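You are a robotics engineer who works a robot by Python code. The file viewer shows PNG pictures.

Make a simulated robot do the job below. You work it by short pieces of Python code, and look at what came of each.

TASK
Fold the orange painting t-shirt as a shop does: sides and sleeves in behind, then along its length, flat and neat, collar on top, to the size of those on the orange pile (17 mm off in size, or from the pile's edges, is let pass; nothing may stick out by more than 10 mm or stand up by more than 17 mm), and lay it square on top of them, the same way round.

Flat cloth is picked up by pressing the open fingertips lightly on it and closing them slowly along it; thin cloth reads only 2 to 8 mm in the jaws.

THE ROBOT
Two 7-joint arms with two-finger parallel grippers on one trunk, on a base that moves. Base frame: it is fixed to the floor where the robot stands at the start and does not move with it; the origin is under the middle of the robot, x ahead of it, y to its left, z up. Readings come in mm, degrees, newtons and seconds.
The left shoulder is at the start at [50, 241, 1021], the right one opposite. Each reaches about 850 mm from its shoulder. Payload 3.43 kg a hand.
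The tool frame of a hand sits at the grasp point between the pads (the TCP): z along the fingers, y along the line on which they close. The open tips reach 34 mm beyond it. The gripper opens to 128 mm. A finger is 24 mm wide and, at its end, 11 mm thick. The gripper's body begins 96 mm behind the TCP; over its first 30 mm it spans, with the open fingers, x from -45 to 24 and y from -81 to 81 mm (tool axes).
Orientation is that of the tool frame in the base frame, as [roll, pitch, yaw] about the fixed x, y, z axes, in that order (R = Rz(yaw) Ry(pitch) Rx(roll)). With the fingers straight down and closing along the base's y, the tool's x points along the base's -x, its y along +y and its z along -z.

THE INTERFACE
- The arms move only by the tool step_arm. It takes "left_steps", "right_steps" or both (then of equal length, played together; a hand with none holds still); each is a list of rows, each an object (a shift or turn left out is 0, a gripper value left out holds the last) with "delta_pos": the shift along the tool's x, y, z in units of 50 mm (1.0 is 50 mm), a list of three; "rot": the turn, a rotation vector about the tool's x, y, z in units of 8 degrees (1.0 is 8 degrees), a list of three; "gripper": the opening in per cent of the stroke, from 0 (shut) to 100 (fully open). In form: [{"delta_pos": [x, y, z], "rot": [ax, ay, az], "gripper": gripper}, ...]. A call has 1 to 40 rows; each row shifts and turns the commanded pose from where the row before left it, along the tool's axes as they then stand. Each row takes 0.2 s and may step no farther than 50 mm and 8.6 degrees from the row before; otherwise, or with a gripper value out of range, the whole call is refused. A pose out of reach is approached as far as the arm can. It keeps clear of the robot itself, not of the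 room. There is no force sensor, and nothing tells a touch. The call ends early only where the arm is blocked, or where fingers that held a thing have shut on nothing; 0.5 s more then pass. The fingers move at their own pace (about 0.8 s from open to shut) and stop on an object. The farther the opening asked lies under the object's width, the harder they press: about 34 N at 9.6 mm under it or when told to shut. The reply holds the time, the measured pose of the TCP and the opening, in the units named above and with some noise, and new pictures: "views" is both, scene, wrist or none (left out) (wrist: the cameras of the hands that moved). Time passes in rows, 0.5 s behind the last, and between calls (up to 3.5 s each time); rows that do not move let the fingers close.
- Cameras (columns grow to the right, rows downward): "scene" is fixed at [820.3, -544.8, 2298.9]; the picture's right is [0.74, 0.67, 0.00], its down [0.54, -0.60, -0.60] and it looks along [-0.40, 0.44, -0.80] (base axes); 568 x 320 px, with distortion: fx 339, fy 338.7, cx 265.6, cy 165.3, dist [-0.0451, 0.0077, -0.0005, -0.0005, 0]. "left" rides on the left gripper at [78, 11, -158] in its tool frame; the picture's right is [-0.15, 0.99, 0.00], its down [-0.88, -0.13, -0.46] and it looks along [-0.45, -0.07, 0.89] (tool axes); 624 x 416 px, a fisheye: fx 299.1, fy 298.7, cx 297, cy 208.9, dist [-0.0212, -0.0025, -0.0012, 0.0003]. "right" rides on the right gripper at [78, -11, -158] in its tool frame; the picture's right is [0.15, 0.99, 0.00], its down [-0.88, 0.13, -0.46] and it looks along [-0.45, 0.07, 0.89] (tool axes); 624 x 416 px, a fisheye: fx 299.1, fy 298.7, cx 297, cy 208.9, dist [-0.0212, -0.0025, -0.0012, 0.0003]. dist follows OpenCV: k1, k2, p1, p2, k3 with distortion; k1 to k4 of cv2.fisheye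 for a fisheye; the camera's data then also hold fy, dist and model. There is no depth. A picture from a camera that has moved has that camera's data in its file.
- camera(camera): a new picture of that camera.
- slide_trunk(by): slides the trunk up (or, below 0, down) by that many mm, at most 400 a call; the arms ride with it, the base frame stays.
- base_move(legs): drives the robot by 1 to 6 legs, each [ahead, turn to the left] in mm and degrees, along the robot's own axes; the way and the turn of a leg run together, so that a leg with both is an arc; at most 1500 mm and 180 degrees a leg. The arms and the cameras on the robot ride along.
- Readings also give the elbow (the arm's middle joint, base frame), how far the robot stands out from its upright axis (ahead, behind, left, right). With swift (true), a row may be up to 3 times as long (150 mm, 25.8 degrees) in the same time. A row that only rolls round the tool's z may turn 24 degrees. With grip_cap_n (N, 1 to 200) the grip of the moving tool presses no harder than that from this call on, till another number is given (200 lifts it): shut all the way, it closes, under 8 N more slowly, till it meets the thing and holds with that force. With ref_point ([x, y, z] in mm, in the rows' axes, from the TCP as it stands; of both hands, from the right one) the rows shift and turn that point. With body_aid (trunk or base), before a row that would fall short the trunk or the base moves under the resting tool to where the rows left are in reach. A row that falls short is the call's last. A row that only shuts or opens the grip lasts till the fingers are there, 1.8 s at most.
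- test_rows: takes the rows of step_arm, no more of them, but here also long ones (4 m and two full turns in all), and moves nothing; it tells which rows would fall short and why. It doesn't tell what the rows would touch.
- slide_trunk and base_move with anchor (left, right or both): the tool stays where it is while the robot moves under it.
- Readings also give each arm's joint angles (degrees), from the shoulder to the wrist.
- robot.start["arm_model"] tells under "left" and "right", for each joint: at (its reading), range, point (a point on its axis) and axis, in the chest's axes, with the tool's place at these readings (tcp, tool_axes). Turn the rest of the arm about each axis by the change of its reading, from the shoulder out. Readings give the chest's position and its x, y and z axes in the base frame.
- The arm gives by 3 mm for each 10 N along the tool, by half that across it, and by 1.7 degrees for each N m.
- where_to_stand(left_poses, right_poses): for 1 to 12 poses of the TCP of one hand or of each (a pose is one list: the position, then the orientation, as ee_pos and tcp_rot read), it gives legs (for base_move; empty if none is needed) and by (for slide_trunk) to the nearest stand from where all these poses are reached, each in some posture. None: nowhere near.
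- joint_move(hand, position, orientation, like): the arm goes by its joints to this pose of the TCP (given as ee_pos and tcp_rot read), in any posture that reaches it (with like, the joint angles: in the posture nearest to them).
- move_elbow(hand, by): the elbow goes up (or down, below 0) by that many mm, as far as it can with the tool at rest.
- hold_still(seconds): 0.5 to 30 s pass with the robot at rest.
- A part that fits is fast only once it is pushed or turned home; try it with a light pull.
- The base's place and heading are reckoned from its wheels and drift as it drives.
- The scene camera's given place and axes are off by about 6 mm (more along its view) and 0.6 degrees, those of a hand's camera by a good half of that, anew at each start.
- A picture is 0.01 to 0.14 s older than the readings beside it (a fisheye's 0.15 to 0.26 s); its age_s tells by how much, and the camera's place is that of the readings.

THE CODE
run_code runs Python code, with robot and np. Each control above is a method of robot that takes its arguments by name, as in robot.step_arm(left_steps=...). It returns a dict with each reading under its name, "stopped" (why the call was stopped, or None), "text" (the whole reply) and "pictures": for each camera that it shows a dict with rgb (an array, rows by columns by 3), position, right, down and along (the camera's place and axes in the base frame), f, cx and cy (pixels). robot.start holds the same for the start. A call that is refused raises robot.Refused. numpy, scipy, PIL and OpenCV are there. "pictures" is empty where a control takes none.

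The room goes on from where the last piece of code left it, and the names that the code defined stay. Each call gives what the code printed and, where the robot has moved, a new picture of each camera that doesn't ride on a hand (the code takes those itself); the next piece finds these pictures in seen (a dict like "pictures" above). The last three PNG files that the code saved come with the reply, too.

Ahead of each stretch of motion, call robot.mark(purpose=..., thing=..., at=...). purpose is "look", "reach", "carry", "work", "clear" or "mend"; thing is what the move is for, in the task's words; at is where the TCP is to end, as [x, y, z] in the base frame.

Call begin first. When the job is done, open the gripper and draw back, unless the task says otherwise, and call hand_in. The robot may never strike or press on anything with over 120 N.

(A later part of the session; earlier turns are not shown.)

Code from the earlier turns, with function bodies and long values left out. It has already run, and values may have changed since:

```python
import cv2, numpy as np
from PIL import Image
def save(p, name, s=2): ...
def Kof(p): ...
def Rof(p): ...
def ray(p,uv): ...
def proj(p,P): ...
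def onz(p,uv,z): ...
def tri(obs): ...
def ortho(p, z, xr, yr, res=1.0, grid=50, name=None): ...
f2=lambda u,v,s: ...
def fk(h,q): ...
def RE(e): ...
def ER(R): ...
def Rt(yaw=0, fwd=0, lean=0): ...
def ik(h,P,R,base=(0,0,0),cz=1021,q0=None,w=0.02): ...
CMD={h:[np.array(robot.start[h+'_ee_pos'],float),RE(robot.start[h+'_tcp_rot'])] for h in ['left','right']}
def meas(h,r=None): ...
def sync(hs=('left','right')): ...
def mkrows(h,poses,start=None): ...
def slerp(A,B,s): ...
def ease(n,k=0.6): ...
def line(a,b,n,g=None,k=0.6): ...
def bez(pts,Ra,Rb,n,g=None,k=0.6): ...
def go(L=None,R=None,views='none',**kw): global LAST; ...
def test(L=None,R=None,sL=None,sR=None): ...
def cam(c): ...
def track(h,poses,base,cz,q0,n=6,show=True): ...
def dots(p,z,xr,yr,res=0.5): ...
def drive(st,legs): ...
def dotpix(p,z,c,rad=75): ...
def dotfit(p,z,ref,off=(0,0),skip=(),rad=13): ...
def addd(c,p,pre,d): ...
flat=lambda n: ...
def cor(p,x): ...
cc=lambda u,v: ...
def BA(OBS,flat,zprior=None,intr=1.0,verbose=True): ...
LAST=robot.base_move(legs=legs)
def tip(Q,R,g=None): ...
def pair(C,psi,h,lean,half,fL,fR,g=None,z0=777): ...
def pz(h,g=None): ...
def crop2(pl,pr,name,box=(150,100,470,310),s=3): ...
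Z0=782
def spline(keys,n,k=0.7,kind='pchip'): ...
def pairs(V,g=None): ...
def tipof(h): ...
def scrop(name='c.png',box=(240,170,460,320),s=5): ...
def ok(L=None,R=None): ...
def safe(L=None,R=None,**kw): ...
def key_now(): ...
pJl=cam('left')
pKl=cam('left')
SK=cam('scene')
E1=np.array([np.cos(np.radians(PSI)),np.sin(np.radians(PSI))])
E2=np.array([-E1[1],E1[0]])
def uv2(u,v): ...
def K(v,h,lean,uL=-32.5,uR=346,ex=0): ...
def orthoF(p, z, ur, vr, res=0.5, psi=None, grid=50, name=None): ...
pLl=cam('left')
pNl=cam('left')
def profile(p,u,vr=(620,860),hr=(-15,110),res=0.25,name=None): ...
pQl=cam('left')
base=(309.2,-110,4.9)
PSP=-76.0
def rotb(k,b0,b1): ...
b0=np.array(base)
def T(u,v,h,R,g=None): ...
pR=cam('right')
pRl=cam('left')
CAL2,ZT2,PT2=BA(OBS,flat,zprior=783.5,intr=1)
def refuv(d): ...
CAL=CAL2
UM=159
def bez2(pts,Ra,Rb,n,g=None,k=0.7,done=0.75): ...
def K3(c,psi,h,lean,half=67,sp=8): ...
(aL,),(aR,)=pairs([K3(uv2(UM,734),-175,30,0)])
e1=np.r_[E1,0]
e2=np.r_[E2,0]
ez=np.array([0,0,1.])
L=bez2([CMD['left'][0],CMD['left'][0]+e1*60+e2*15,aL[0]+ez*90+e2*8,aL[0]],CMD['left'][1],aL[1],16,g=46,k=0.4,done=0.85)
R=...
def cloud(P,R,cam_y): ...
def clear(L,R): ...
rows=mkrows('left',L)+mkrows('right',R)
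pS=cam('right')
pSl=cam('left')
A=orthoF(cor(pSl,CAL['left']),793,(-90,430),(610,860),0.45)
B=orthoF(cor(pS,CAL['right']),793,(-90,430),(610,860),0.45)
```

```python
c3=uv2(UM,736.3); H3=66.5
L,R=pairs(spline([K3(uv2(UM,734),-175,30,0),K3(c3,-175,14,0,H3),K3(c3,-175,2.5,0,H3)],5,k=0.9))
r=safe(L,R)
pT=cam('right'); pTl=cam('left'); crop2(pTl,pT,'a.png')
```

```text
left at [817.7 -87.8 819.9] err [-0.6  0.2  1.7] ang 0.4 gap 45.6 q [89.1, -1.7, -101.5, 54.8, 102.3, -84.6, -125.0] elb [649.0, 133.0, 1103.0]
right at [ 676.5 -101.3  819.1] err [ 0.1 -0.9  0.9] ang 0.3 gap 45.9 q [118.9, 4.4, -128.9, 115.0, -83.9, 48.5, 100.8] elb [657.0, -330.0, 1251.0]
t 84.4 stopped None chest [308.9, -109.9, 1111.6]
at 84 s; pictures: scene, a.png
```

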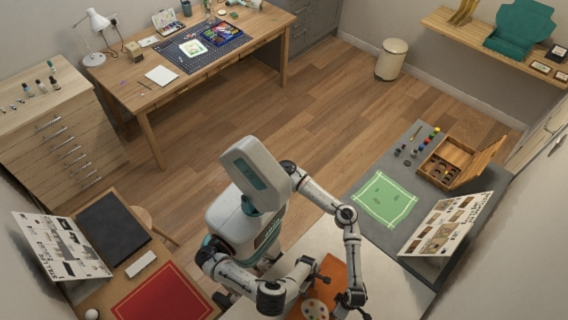

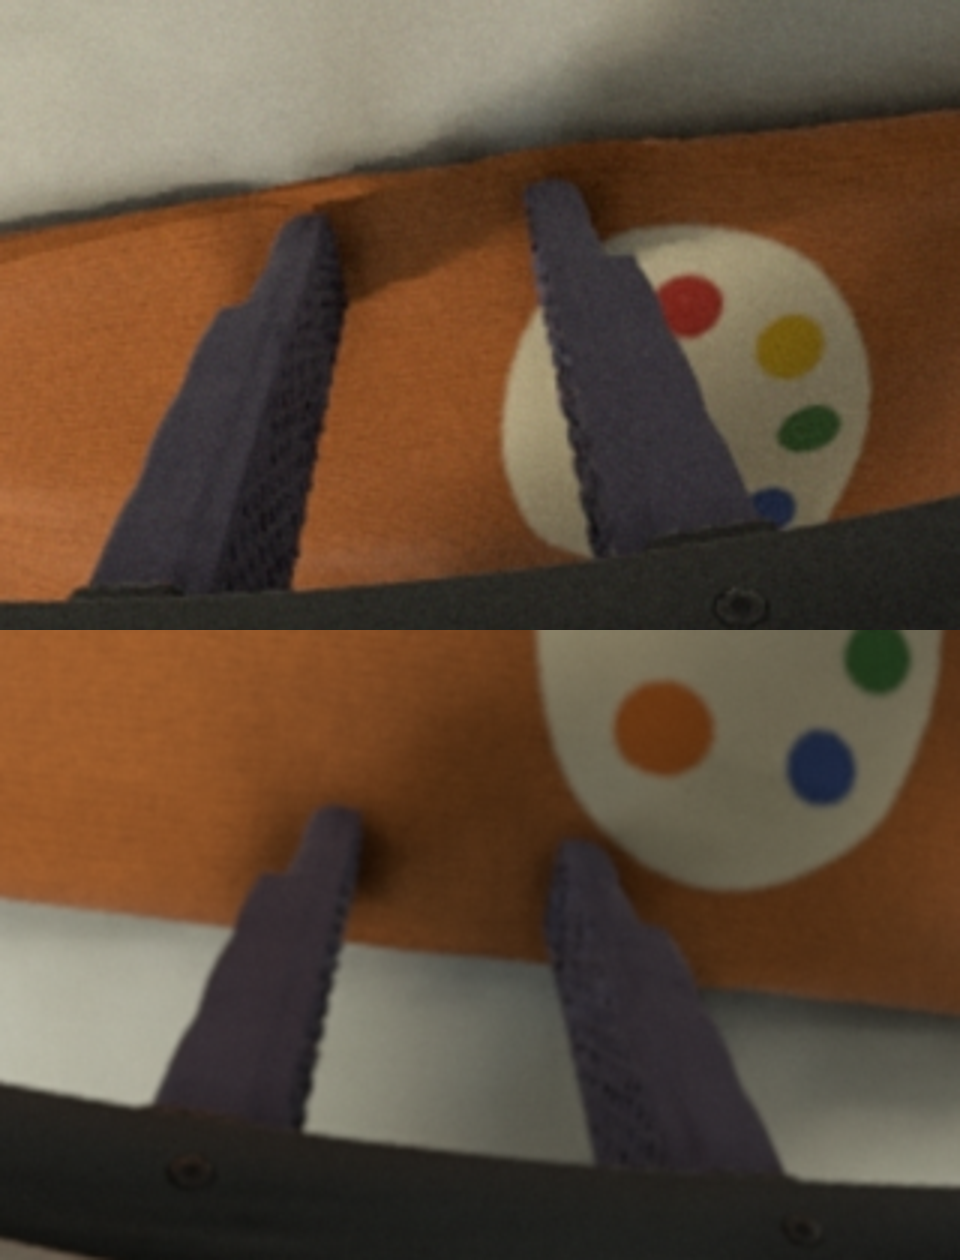

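```python
robot.mark(purpose='work',thing='orange t-shirt: fold along its length',at=[800,-130,1110])
gs=[46,42,37.5,33,28.5,24,19.5,15,10.5,6,0,0]
hs=[1.8,1.5,1.6,1.5,1.6,1.5,1.6,1.5,1.6,1.5,1.6,1.7]
L=[];R=[]
for g,h in zip(gs,hs):
    a,b=pairs([K3(c3,-175,h,0,H3)],g=g); L+=a; R+=b
r=safe(L,R)
pU=cam('right'); pUl=cam('left'); save(pU,'a.png'); save(pUl,'b.png'); crop2(pUl,pU,'c.png',box=(220,110,390,230),s=5)
```

```text
left at [817.3 -88.4 819.4] err [-1.  -0.4  2. ] ang 0.5 gap 7.5 q [89.5, -1.5, -102.5, 55.2, 103.5, -83.6, -125.1] elb [649.0, 134.0, 1105.0]
right at [ 676.8 -101.1  819.3] err [ 0.4 -0.7  1.9] ang 0.3 gap 6.1 q [118.7, 4.5, -128.8, 114.8, -83.9, 48.6, 100.7] elb [658.0, -331.0, 1250.0]
t 98.5 stopped None chest [308.7, -109.9, 1112.3]
at 99 s; pictures: scene, a.png, b.png, c.png
```

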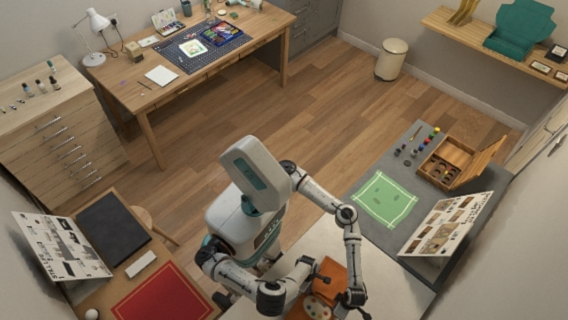

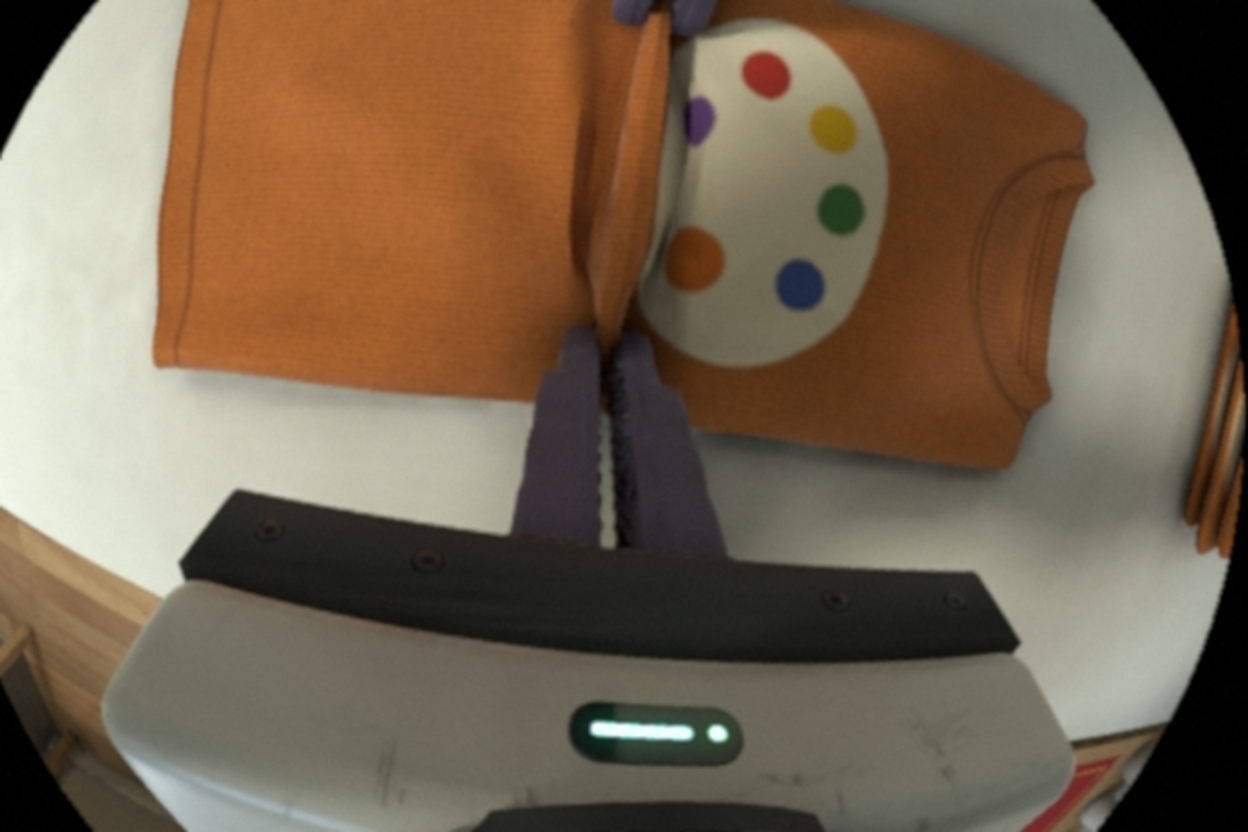

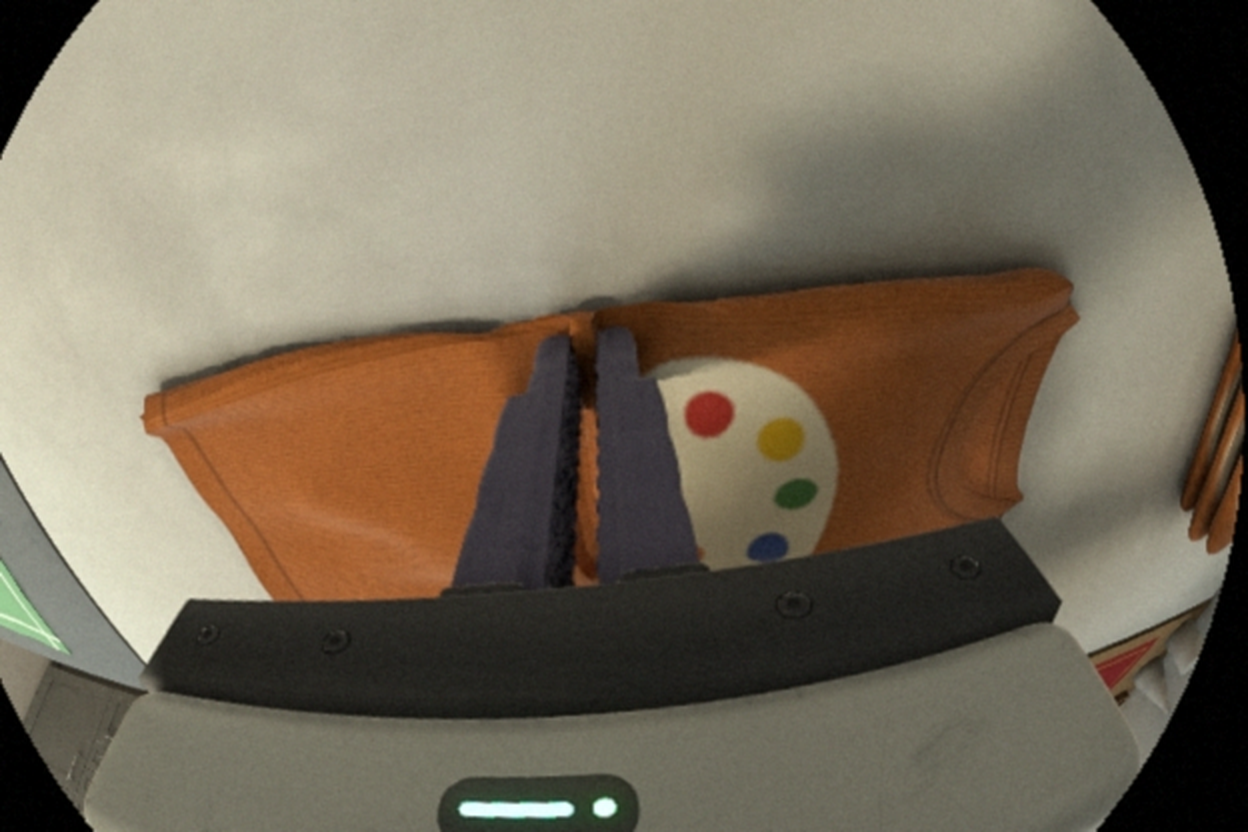

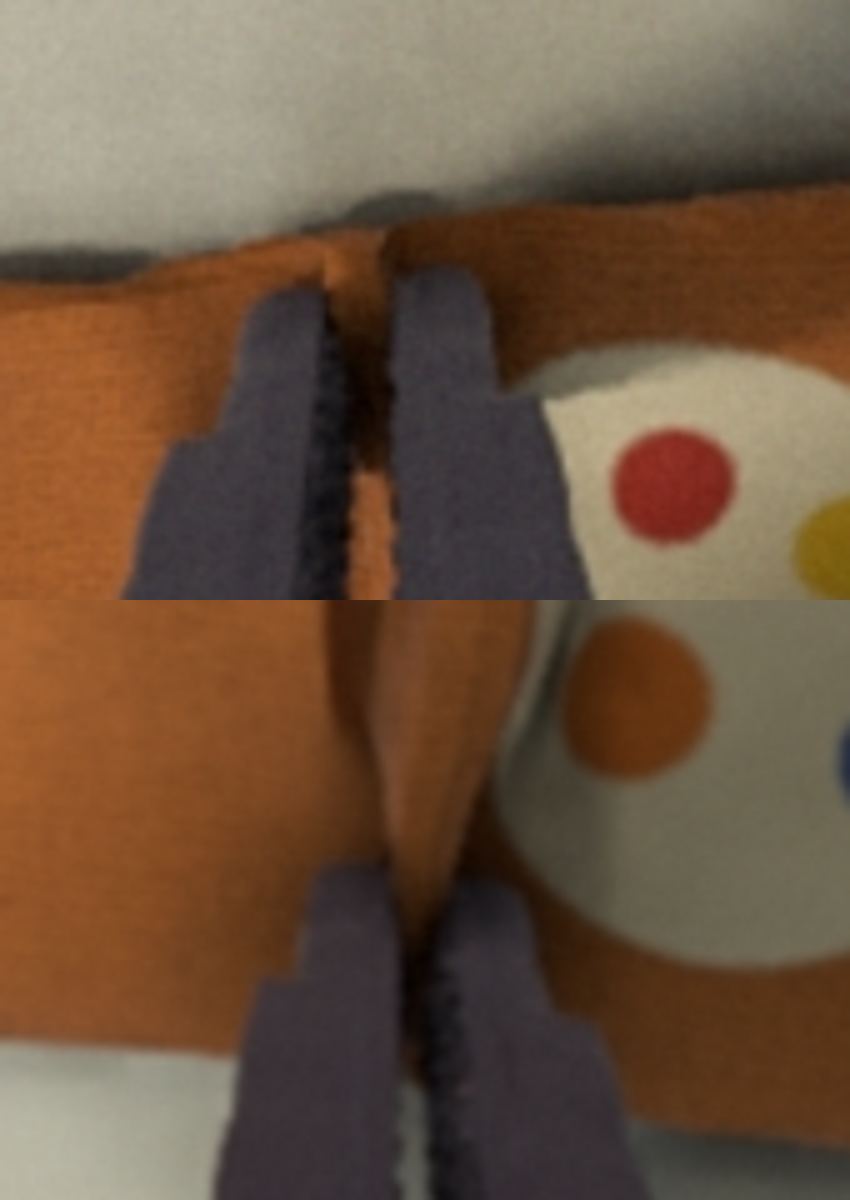

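```python
lift=[K3(c3,-175,1.7,0,H3),K3(uv2(170,736.3),-175,55,0,H3+.3),K3(uv2(200,736.3),-175,160,-3,H3+.3),K3(uv2(212,740),-172,245,-8,H3+.3)]
L,R=pairs(spline(lift,16,k=0.8))
r=safe(L,R)
pV=cam('right'); pVl=cam('left'); save(pV,'a.png'); save(pVl,'b.png'); _=scrop()
```

```text
left at [ 824.2 -132.8 1061.3] err [-1.6 -0.7  1. ] ang 0.5 gap 6.5 q [109.8, -9.8, -88.8, 36.4, 114.9, -103.0, -127.1] elb [628.0, 87.0, 1213.9]
right at [ 684.2 -152.7 1059.1] err [ 0.  -0.7 -1.2] ang 0.3 gap 5.8 q [141.1, 19.1, -110.7, 108.1, -54.1, 83.1, 72.8] elb [580.0, -413.0, 1340.0]
t 102.1 stopped None chest [309.3, -110.1, 1111.7]
at 103 s; pictures: scene, a.png, b.png, c.png
```

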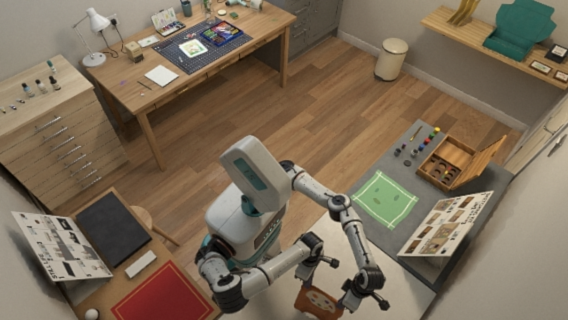

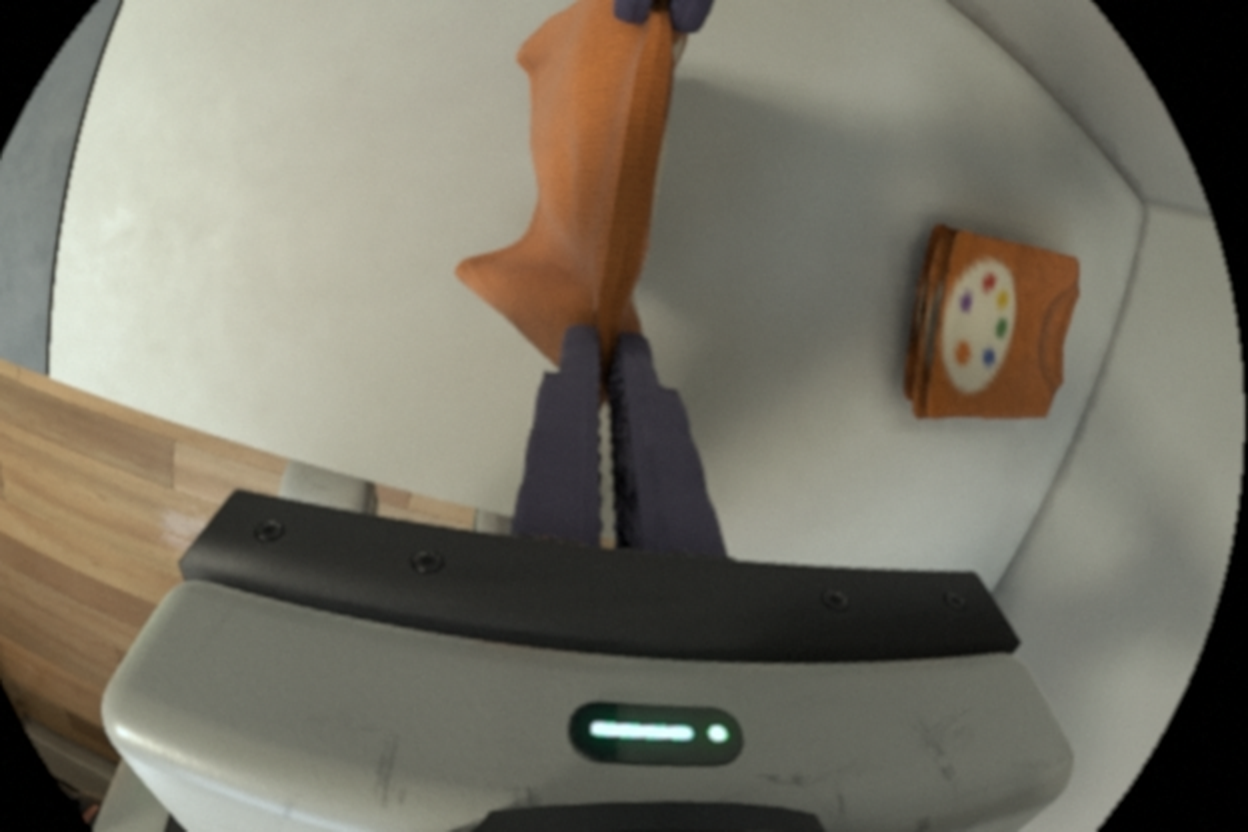

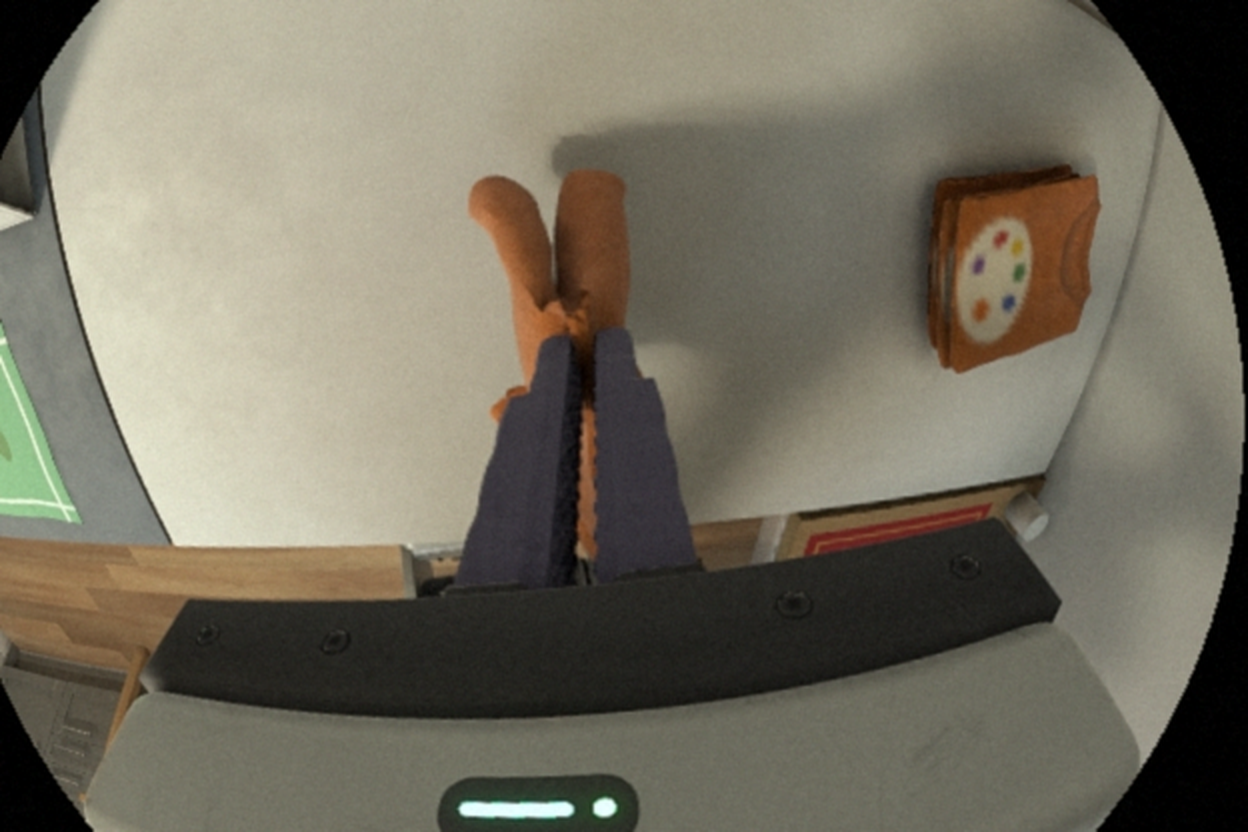

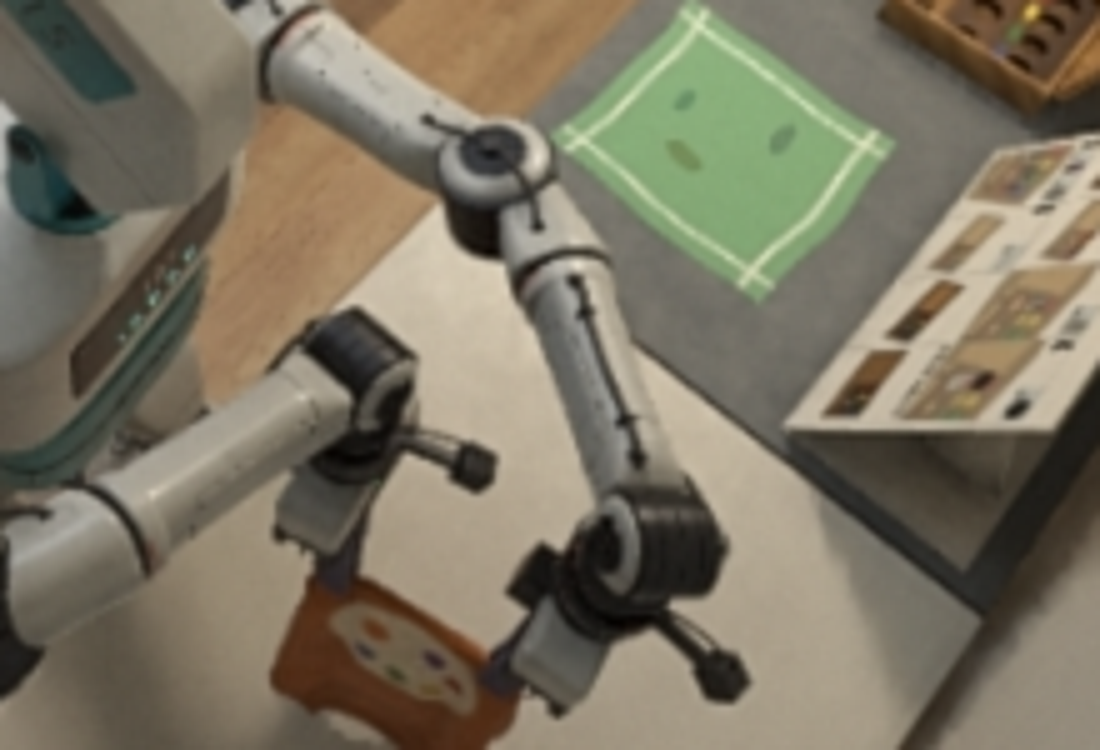

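```python
pV=cam('right'); pVl=cam('left')
Image.fromarray(pV['rgb']).crop((210,0,370,210)).resize((800,1050),Image.BICUBIC).point(lambda v:min(255,int(v*1.3))).save('a.png')
Image.fromarray(pVl['rgb']).crop((215,70,345,230)).resize((845,1040),Image.BICUBIC).point(lambda v:min(255,int(v*1.3))).save('b.png')
qr=cor(pV,CAL['right']); ql=cor(pVl,CAL['left'])
c=(tipof('left')+tipof('right'))/2; d=tipof('left')-tipof('right'); d[2]=0; d/=np.linalg.norm(d); n=np.array([d[1],-d[0],0])
for nm,a,b in [('near',(457,270),(492,412)),('far',(517,55),(470,203))]:
    X,e=tri([(qr,f2(*a,2)),(ql,f2(*b,2))]); print(nm,'along',(X-c)@d,'out',(X-c)@n,'dz',X[2]-c[2],e)
```

```text
near along -61.74179529780676 out -63.34820360844979 dz -177.91970136643647 [array([0.3, 0.1]), array([-0.3,  0. ])]
far along 83.7973725082275 out -44.00344280676765 dz -190.5527798454268 [array([1.2, 0.3]), array([-1.3,  0.1])]
at 103 s; pictures: a.png, b.png
```

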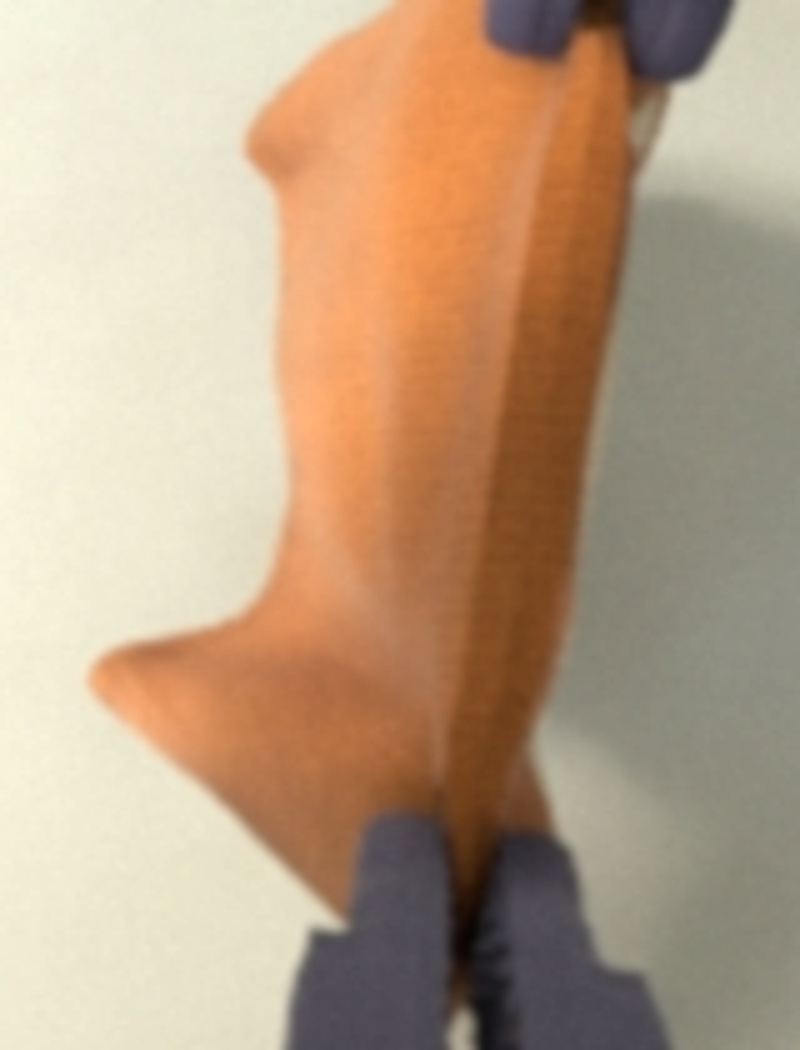

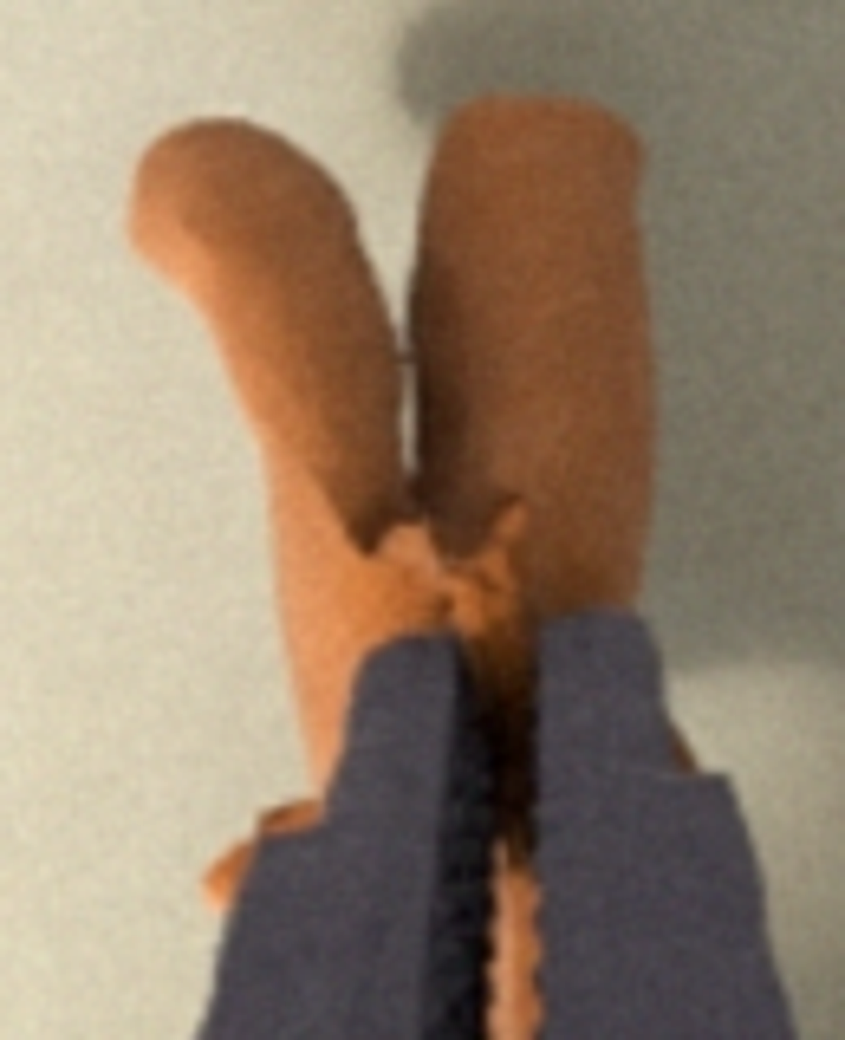

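```python
def chest(X,b=base):
    a=np.radians(b[2]); M=np.array([[np.cos(a),np.sin(a)],[-np.sin(a),np.cos(a)]]); return np.r_[M@(X[:2]-b[:2]),X[2]]
qN=cor(pNl,CAL['left']); qJ=cor(pJl,CAL['left'])
for nm,a,b in [('stripe rear',(296,249),(65,379)),('stripe front',(350,233),(131,349)),('hip inner corner',(335,352),(140,519))]:
    X,e=tri([(qN,f2(*a,2)),(qJ,f2(*b,2))]); print(nm,chest(X),e)
for z in (700,750,800): print(z,[chest(x) for x in onz(qN,[f2(152,318,2),f2(230,273,2),f2(378,236,2)],z)])
print('table edge',onz(qN,[f2(372,100,2),f2(384,280,2),f2(425,520,2)],780))
def refp(d,psi=-76):
    e1=np.array([np.cos(np.radians(psi)),np.sin(np.radians(psi))]); e2=np.array([-e1[1],e1[0]]); return {k:tuple(e1*u+e2*v) for k,(u,v) in d.items()}
A=orthoF(ql,845,(620,1020),(480,760),0.5,psi=-76); B=orthoF(qr,845,(620,1020),(480,760),0.5,psi=-76)
Image.fromarray(np.vstack([A,B])).save('a.png')
print('wall',onz(qr,[f2(1143,210,2),f2(1090,410,2),f2(1000,585,2)],780))
```

```text
stripe rear [  1.2 192.3 596.2] [array([-0.1, -0.5]), array([0.2, 0.7])]
stripe front [ 29.7 187.7 525.7] [array([-0. , -0.6]), array([0.1, 0.9])]
hip inner corner [ 14.3  67.6 592.9] [array([1.3, 0.3]), array([-1.6, -0.2])]
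700 [array([-145.1,  176.8,  700. ]), array([ -5.3, 197.6, 700. ]), array([162. , 196.5, 700. ])]
750 [array([-80.7, 185.2, 750. ]), array([ 42.5, 203.6, 750. ]), array([190. , 202.6, 750. ])]
800 [array([-16.3, 193.6, 800. ]), array([ 90.4, 209.5, 800. ]), array([218. , 208.6, 800. ])]
table edge [[ 505.8  201.2  780. ]
 [ 496.7   83.4  780. ]
 [ 486.3 -111.7  780. ]]
wall [[1051.1 -881.2  780. ]
 [ 749.2 -885.4  780. ]
 [ 470.5 -865.7  780. ]]
at 103 s; pictures: a.png
```

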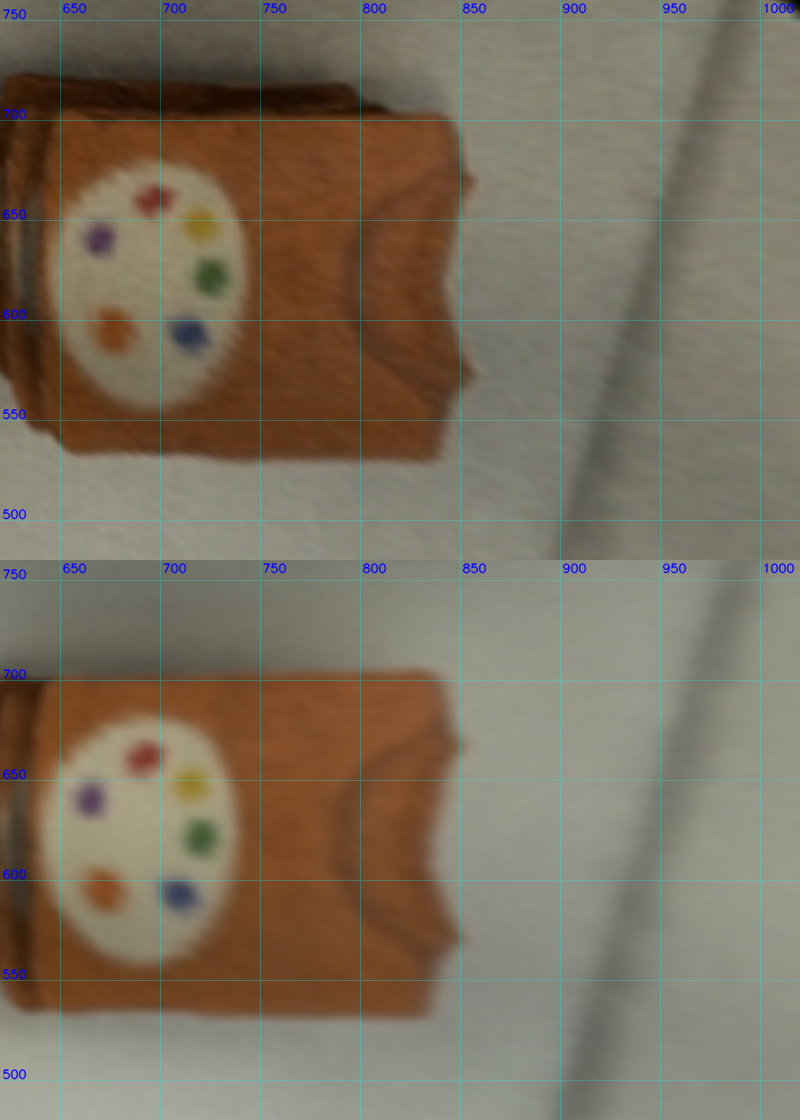

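```python
ZP=840; VP=615
def KP(u,h,lean,v=None,psi=None,half=None):
    psi=PSP if psi is None else psi
    e1=np.array([np.cos(np.radians(PSP)),np.sin(np.radians(PSP))]); e2=np.array([-e1[1],e1[0]])
    return K3(e1*u+e2*(VP if v is None else v),psi-90,h+ZP-Z0,lean,H3+.3 if half is None else half)
lay=[KP(860,240,-55),KP(915,215,-64),KP(928,150,-66),KP(850,150,-58),KP(790,125,-52),KP(730,70,-44),KP(685,30,-37),KP(662,18,-33),KP(630,90,-30)]
def fromchest(x,y,b):
    a=np.radians(b[2]); return np.array([b[0]+x*np.cos(a)-y*np.sin(a),b[1]+x*np.sin(a)+y*np.cos(a)])
kpre=K3(fromchest(560,20,b0),-120+b0[2],305,-35,H3+.3)
for th in (-52,-56,-60):
    b1=np.array([309.2,-110,th]); seq=[kpre]+[rotb(k,b1,b0) for k in lay]
    L,R=pairs(seq); print(th,ok(L,R))
    for h,ps in (('left',L),('right',R)):
        o=track(h,[p[:2] for p in ps],base,1112,LAST[h+'_joint angles'],n=3,show=False)
        print(h,'q4',[round(x[0][3]) for x in o],'q2',[round(x[0][1]) for x in o])
```

```text
-52 True
left q4 [86, 53, 41, 37, 65, 79, 89, 94, 96, 100] q2 [35, 24, 16, 14, 31, 39, 46, 49, 51, 54]
right q4 [92, 58, 53, 52, 67, 76, 81, 84, 85, 86] q2 [8, -7, -9, -10, -8, -8, -9, -10, -10, -7]
-56 True
left q4 [86, 60, 50, 47, 71, 84, 94, 98, 100, 104] q2 [35, 32, 25, 24, 38, 46, 53, 56, 58, 61]
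right q4 [92, 51, 45, 43, 61, 70, 76, 79, 80, 82] q2 [8, -13, -15, -17, -14, -13, -14, -14, -14, -11]
right hand would fall short: row 4 (row 4: the arm would meet the robot's body; short by 22.0 mm and 1.0 degrees; the last pose is in reach with the trunk moved by 50.0 mm; with body_aid the robot looks for a place from which the rows are in reach)
-60 False
left q4 [86, 66, 58, 56, 77, 89, 98, 102, 104, 108] q2 [35, 39, 34, 32, 45, 53, 60, 63, 64, 68]
right q4 [92, 42, 34, 31, 54, 65, 71, 74, 76, 78] q2 [8, -19, -20, -20, -14, -12, -13, -13, -13, -12]
at 103 s; pictures: scene
```

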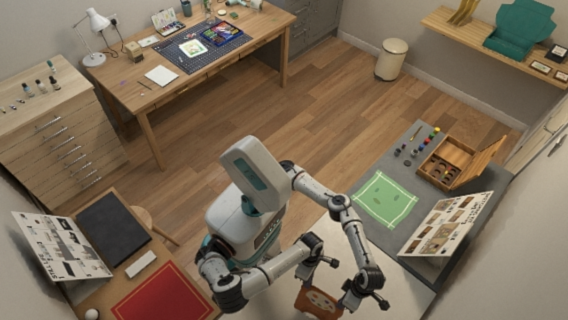

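```python
robot.mark(purpose='carry',thing='folded orange t-shirt to the orange pile',at=[690,-500,885])
L,R=pairs(spline([lift[-1],K3((800,-115),-150,290,-20,H3+.3),kpre],16,k=0.9))
print(clear(L,R).min())
r=safe(L,R)
if r is not None and min(r['left_finger_gap'],r['right_finger_gap'])>3:
    LAST=robot.base_move(legs=[[0,-58]]); sync(); print(LAST['text'])
pW=cam('right'); pWl=cam('left'); save(pW,'a.png'); save(pWl,'b.png'); _=scrop(box=(170,120,390,320),s=4)
```

```text
29.893002482976968
left at [ 876.8   30.7 1114.9] err [-1.5 -0.   0.3] ang 0.4 gap 4.4 q [114.5, 35.9, -90.3, 86.4, 103.8, -69.3, -69.5] elb [562.0, 319.9, 1221.0]
right at [ 817.6  -99.  1113.8] err [-0.  -0.2 -0.8] ang 0.1 gap 5.8 q [136.0, 9.6, -108.2, 92.3, -80.8, 82.9, 14.2] elb [601.0, -360.0, 1330.0]
t 106.6 stopped None chest [309.3, -109.9, 1112.5]
t: 113.0
left_ee_pos: [841.5, -353.9, 1115.1]
left_tcp_rot: [144.4, 6.5, 21.7]
left_finger_gap: 4.4
left_joint angles: [114.5, 35.8, -90.3, 86.3, 103.5, -69.4, -69.3]
left_elbow: [775.0, 68.0, 1222.0]
right_ee_pos: [713.8, -418.5, 1113.4]
right_tcp_rot: [144.7, -6.4, 31.0]
right_finger_gap: 5.8
right_joint angles: [135.9, 9.6, -108.2, 92.3, -80.9, 82.9, 14.1]
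right_elbow: [382.0, -487.0, 1330.0]
trunk travel left (down, up): [-284.0, 117.0]
robot x, y, heading: [309.2, -110.0, -33.4]
stands out: [610.0, 280.0, 470.0, 340.0]
chest position: [309.4, -109.9, 1112.5]
chest axes: [[0.8328, -0.5536, -0.0001], [0.5536, 0.8328, 0.0], [0.0001, 0.0, 1.0]]
stopped in leg 1: the robot was blocked (the scanner: something stands in the base's way); the commanded pose is now the measured one
at 113 s; pictures: scene, a.png, b.png, c.png
```

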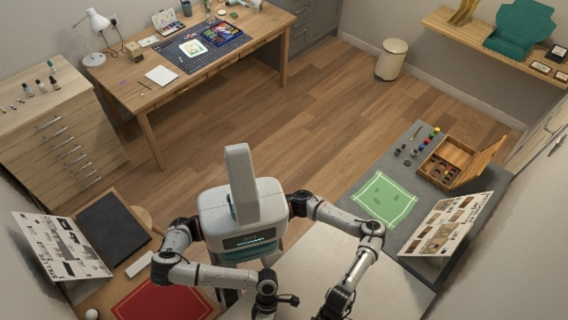

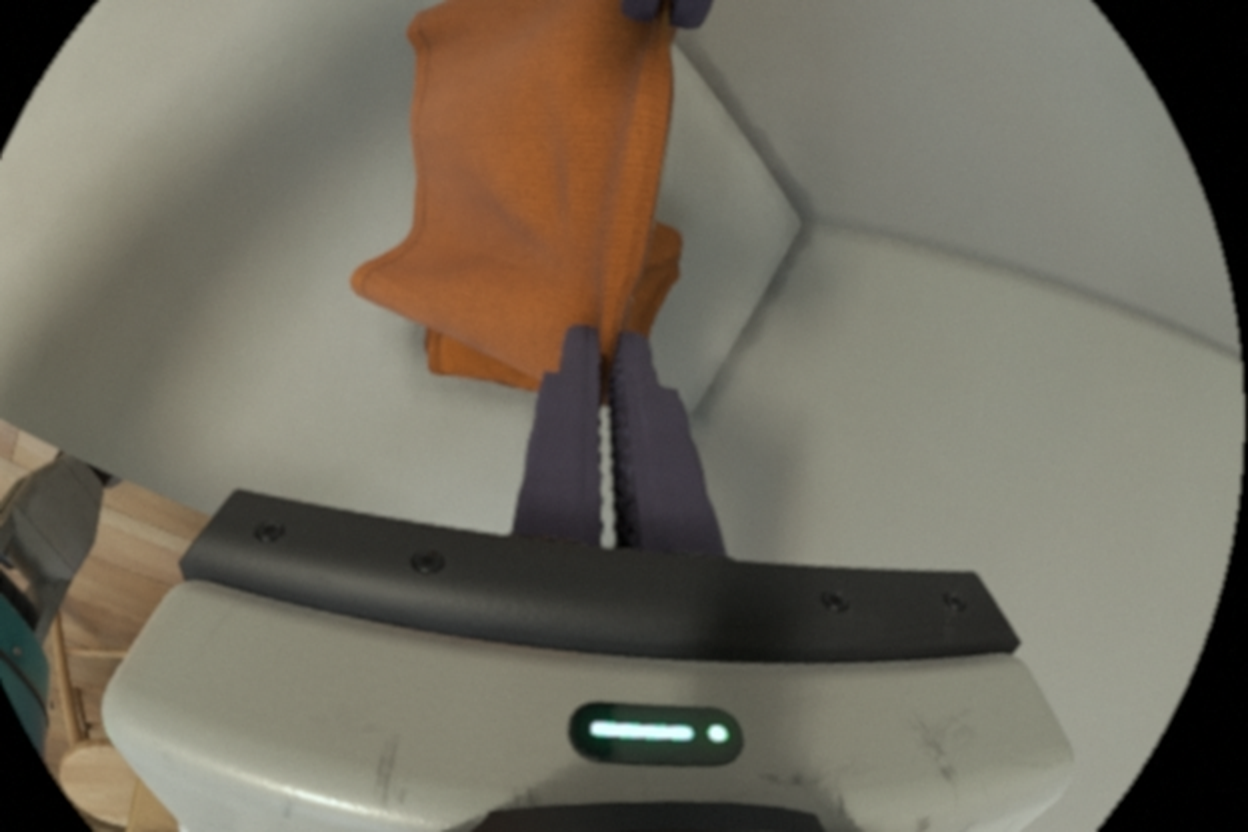

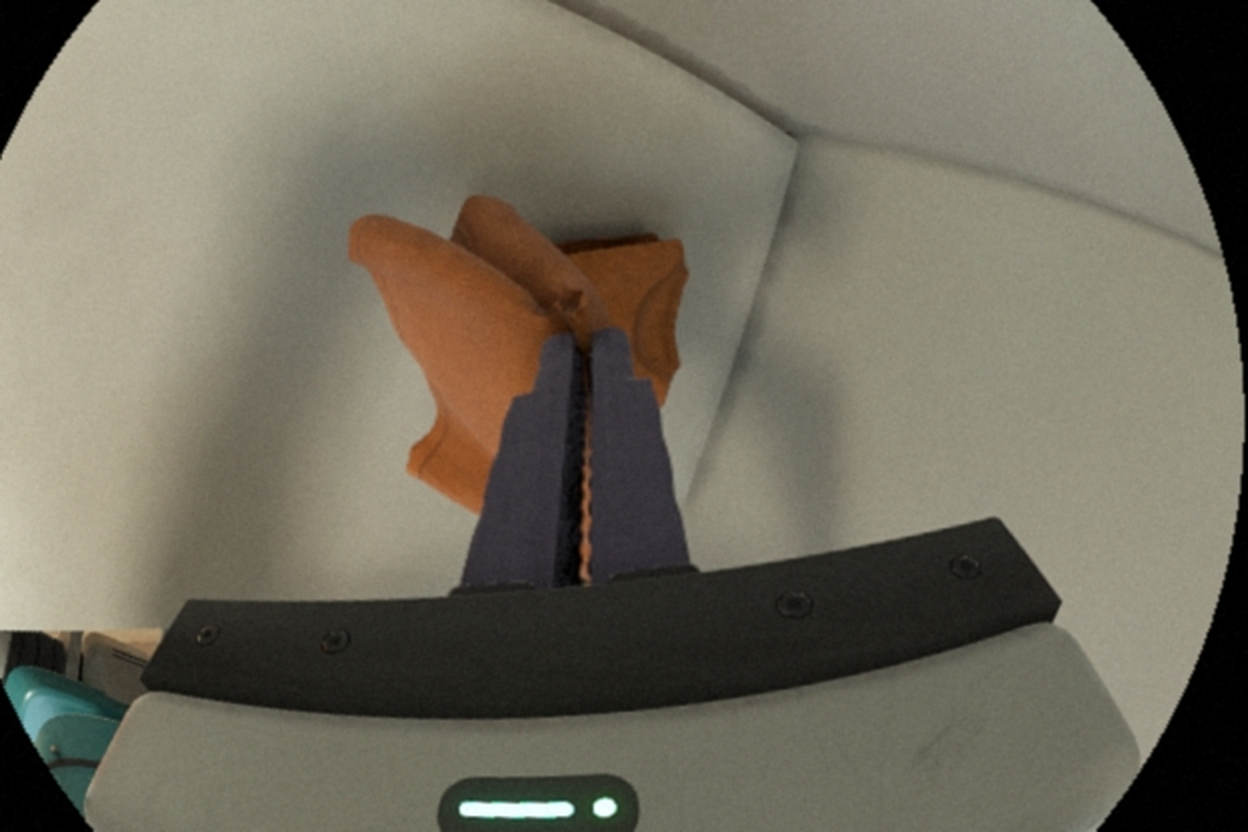

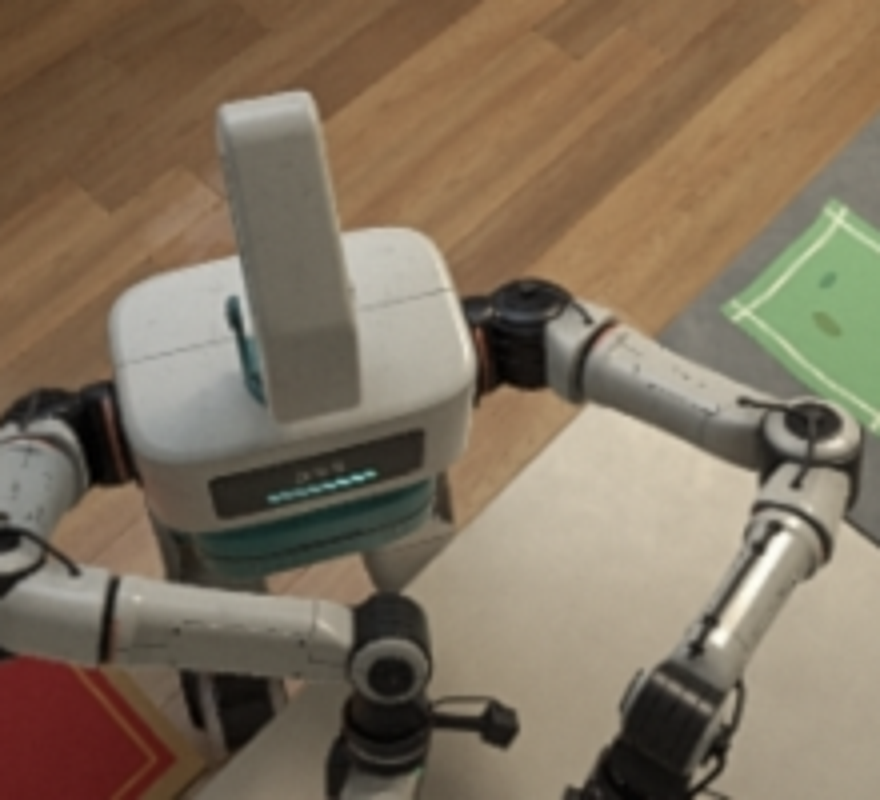

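```python
def p6(p): return [float(x) for x in list(p[0])+list(ER(p[1]))]
L,R=pairs(lay[1:8])
print(robot.where_to_stand(left_poses=[p6(p) for p in L],right_poses=[p6(p) for p in R])['text'])
print(robot.test_rows(left_steps=mkrows('left',L),right_steps=mkrows('right',R))['text'])
pW=cam('right'); pWl=cam('left'); SW=cam('scene')
Image.fromarray(pWl['rgb']).crop((230,100,350,220)).resize((840,840),Image.BICUBIC).point(lambda v:min(255,int(v*1.4))).save('a.png')
bW=(309.4,-109.9,-33.6)
def drawbox(p,b,crop,s,name=None):
    im=np.array(Image.fromarray(p['rgb']).crop(crop).resize(((crop[2]-crop[0])*s,(crop[3]-crop[1])*s),Image.BICUBIC))
    for z,col in ((780,(255,0,0)),(870,(255,255,0)),(960,(0,255,0))):
        pts=[(125,y) for y in np.linspace(-150,150,30)]+[(x,150) for x in np.linspace(125,-125,30)]+[(-125,y) for y in np.linspace(150,-150,30)]+[(x,-150) for x in np.linspace(-125,125,30)]
        uv=(proj(p,[list(fromchest(x,y,b))+[z] for x,y in pts])-crop[:2]+.5)*s
        for q in uv:
            if abs(q).max()<3000: cv2.circle(im,(int(q[0]),int(q[1])),2,col,-1)
    if name: Image.fromarray(im).save(name)
    return im
drawbox(cor(SW,CAL['scene']),bW,(180,170,320,310),7,'b.png')
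A=drawbox(qN,base,(0,80,230,340),3); B=drawbox(cor(pR,CAL['right']),base,(0,0,230,260),3)
Image.fromarray(np.hstack([A,B])).save('c.png')
```

```text
legs: None
by: None
left hand would fall short: row 1, 2, 3 (row 1: the arm is stretched; short by 74.0 mm and 6.0 degrees; another posture of the arm reaches the last pose; with body_aid the robot looks for a place from which the rows are in reach)
at 113 s; pictures: scene, a.png, b.png, c.png
```

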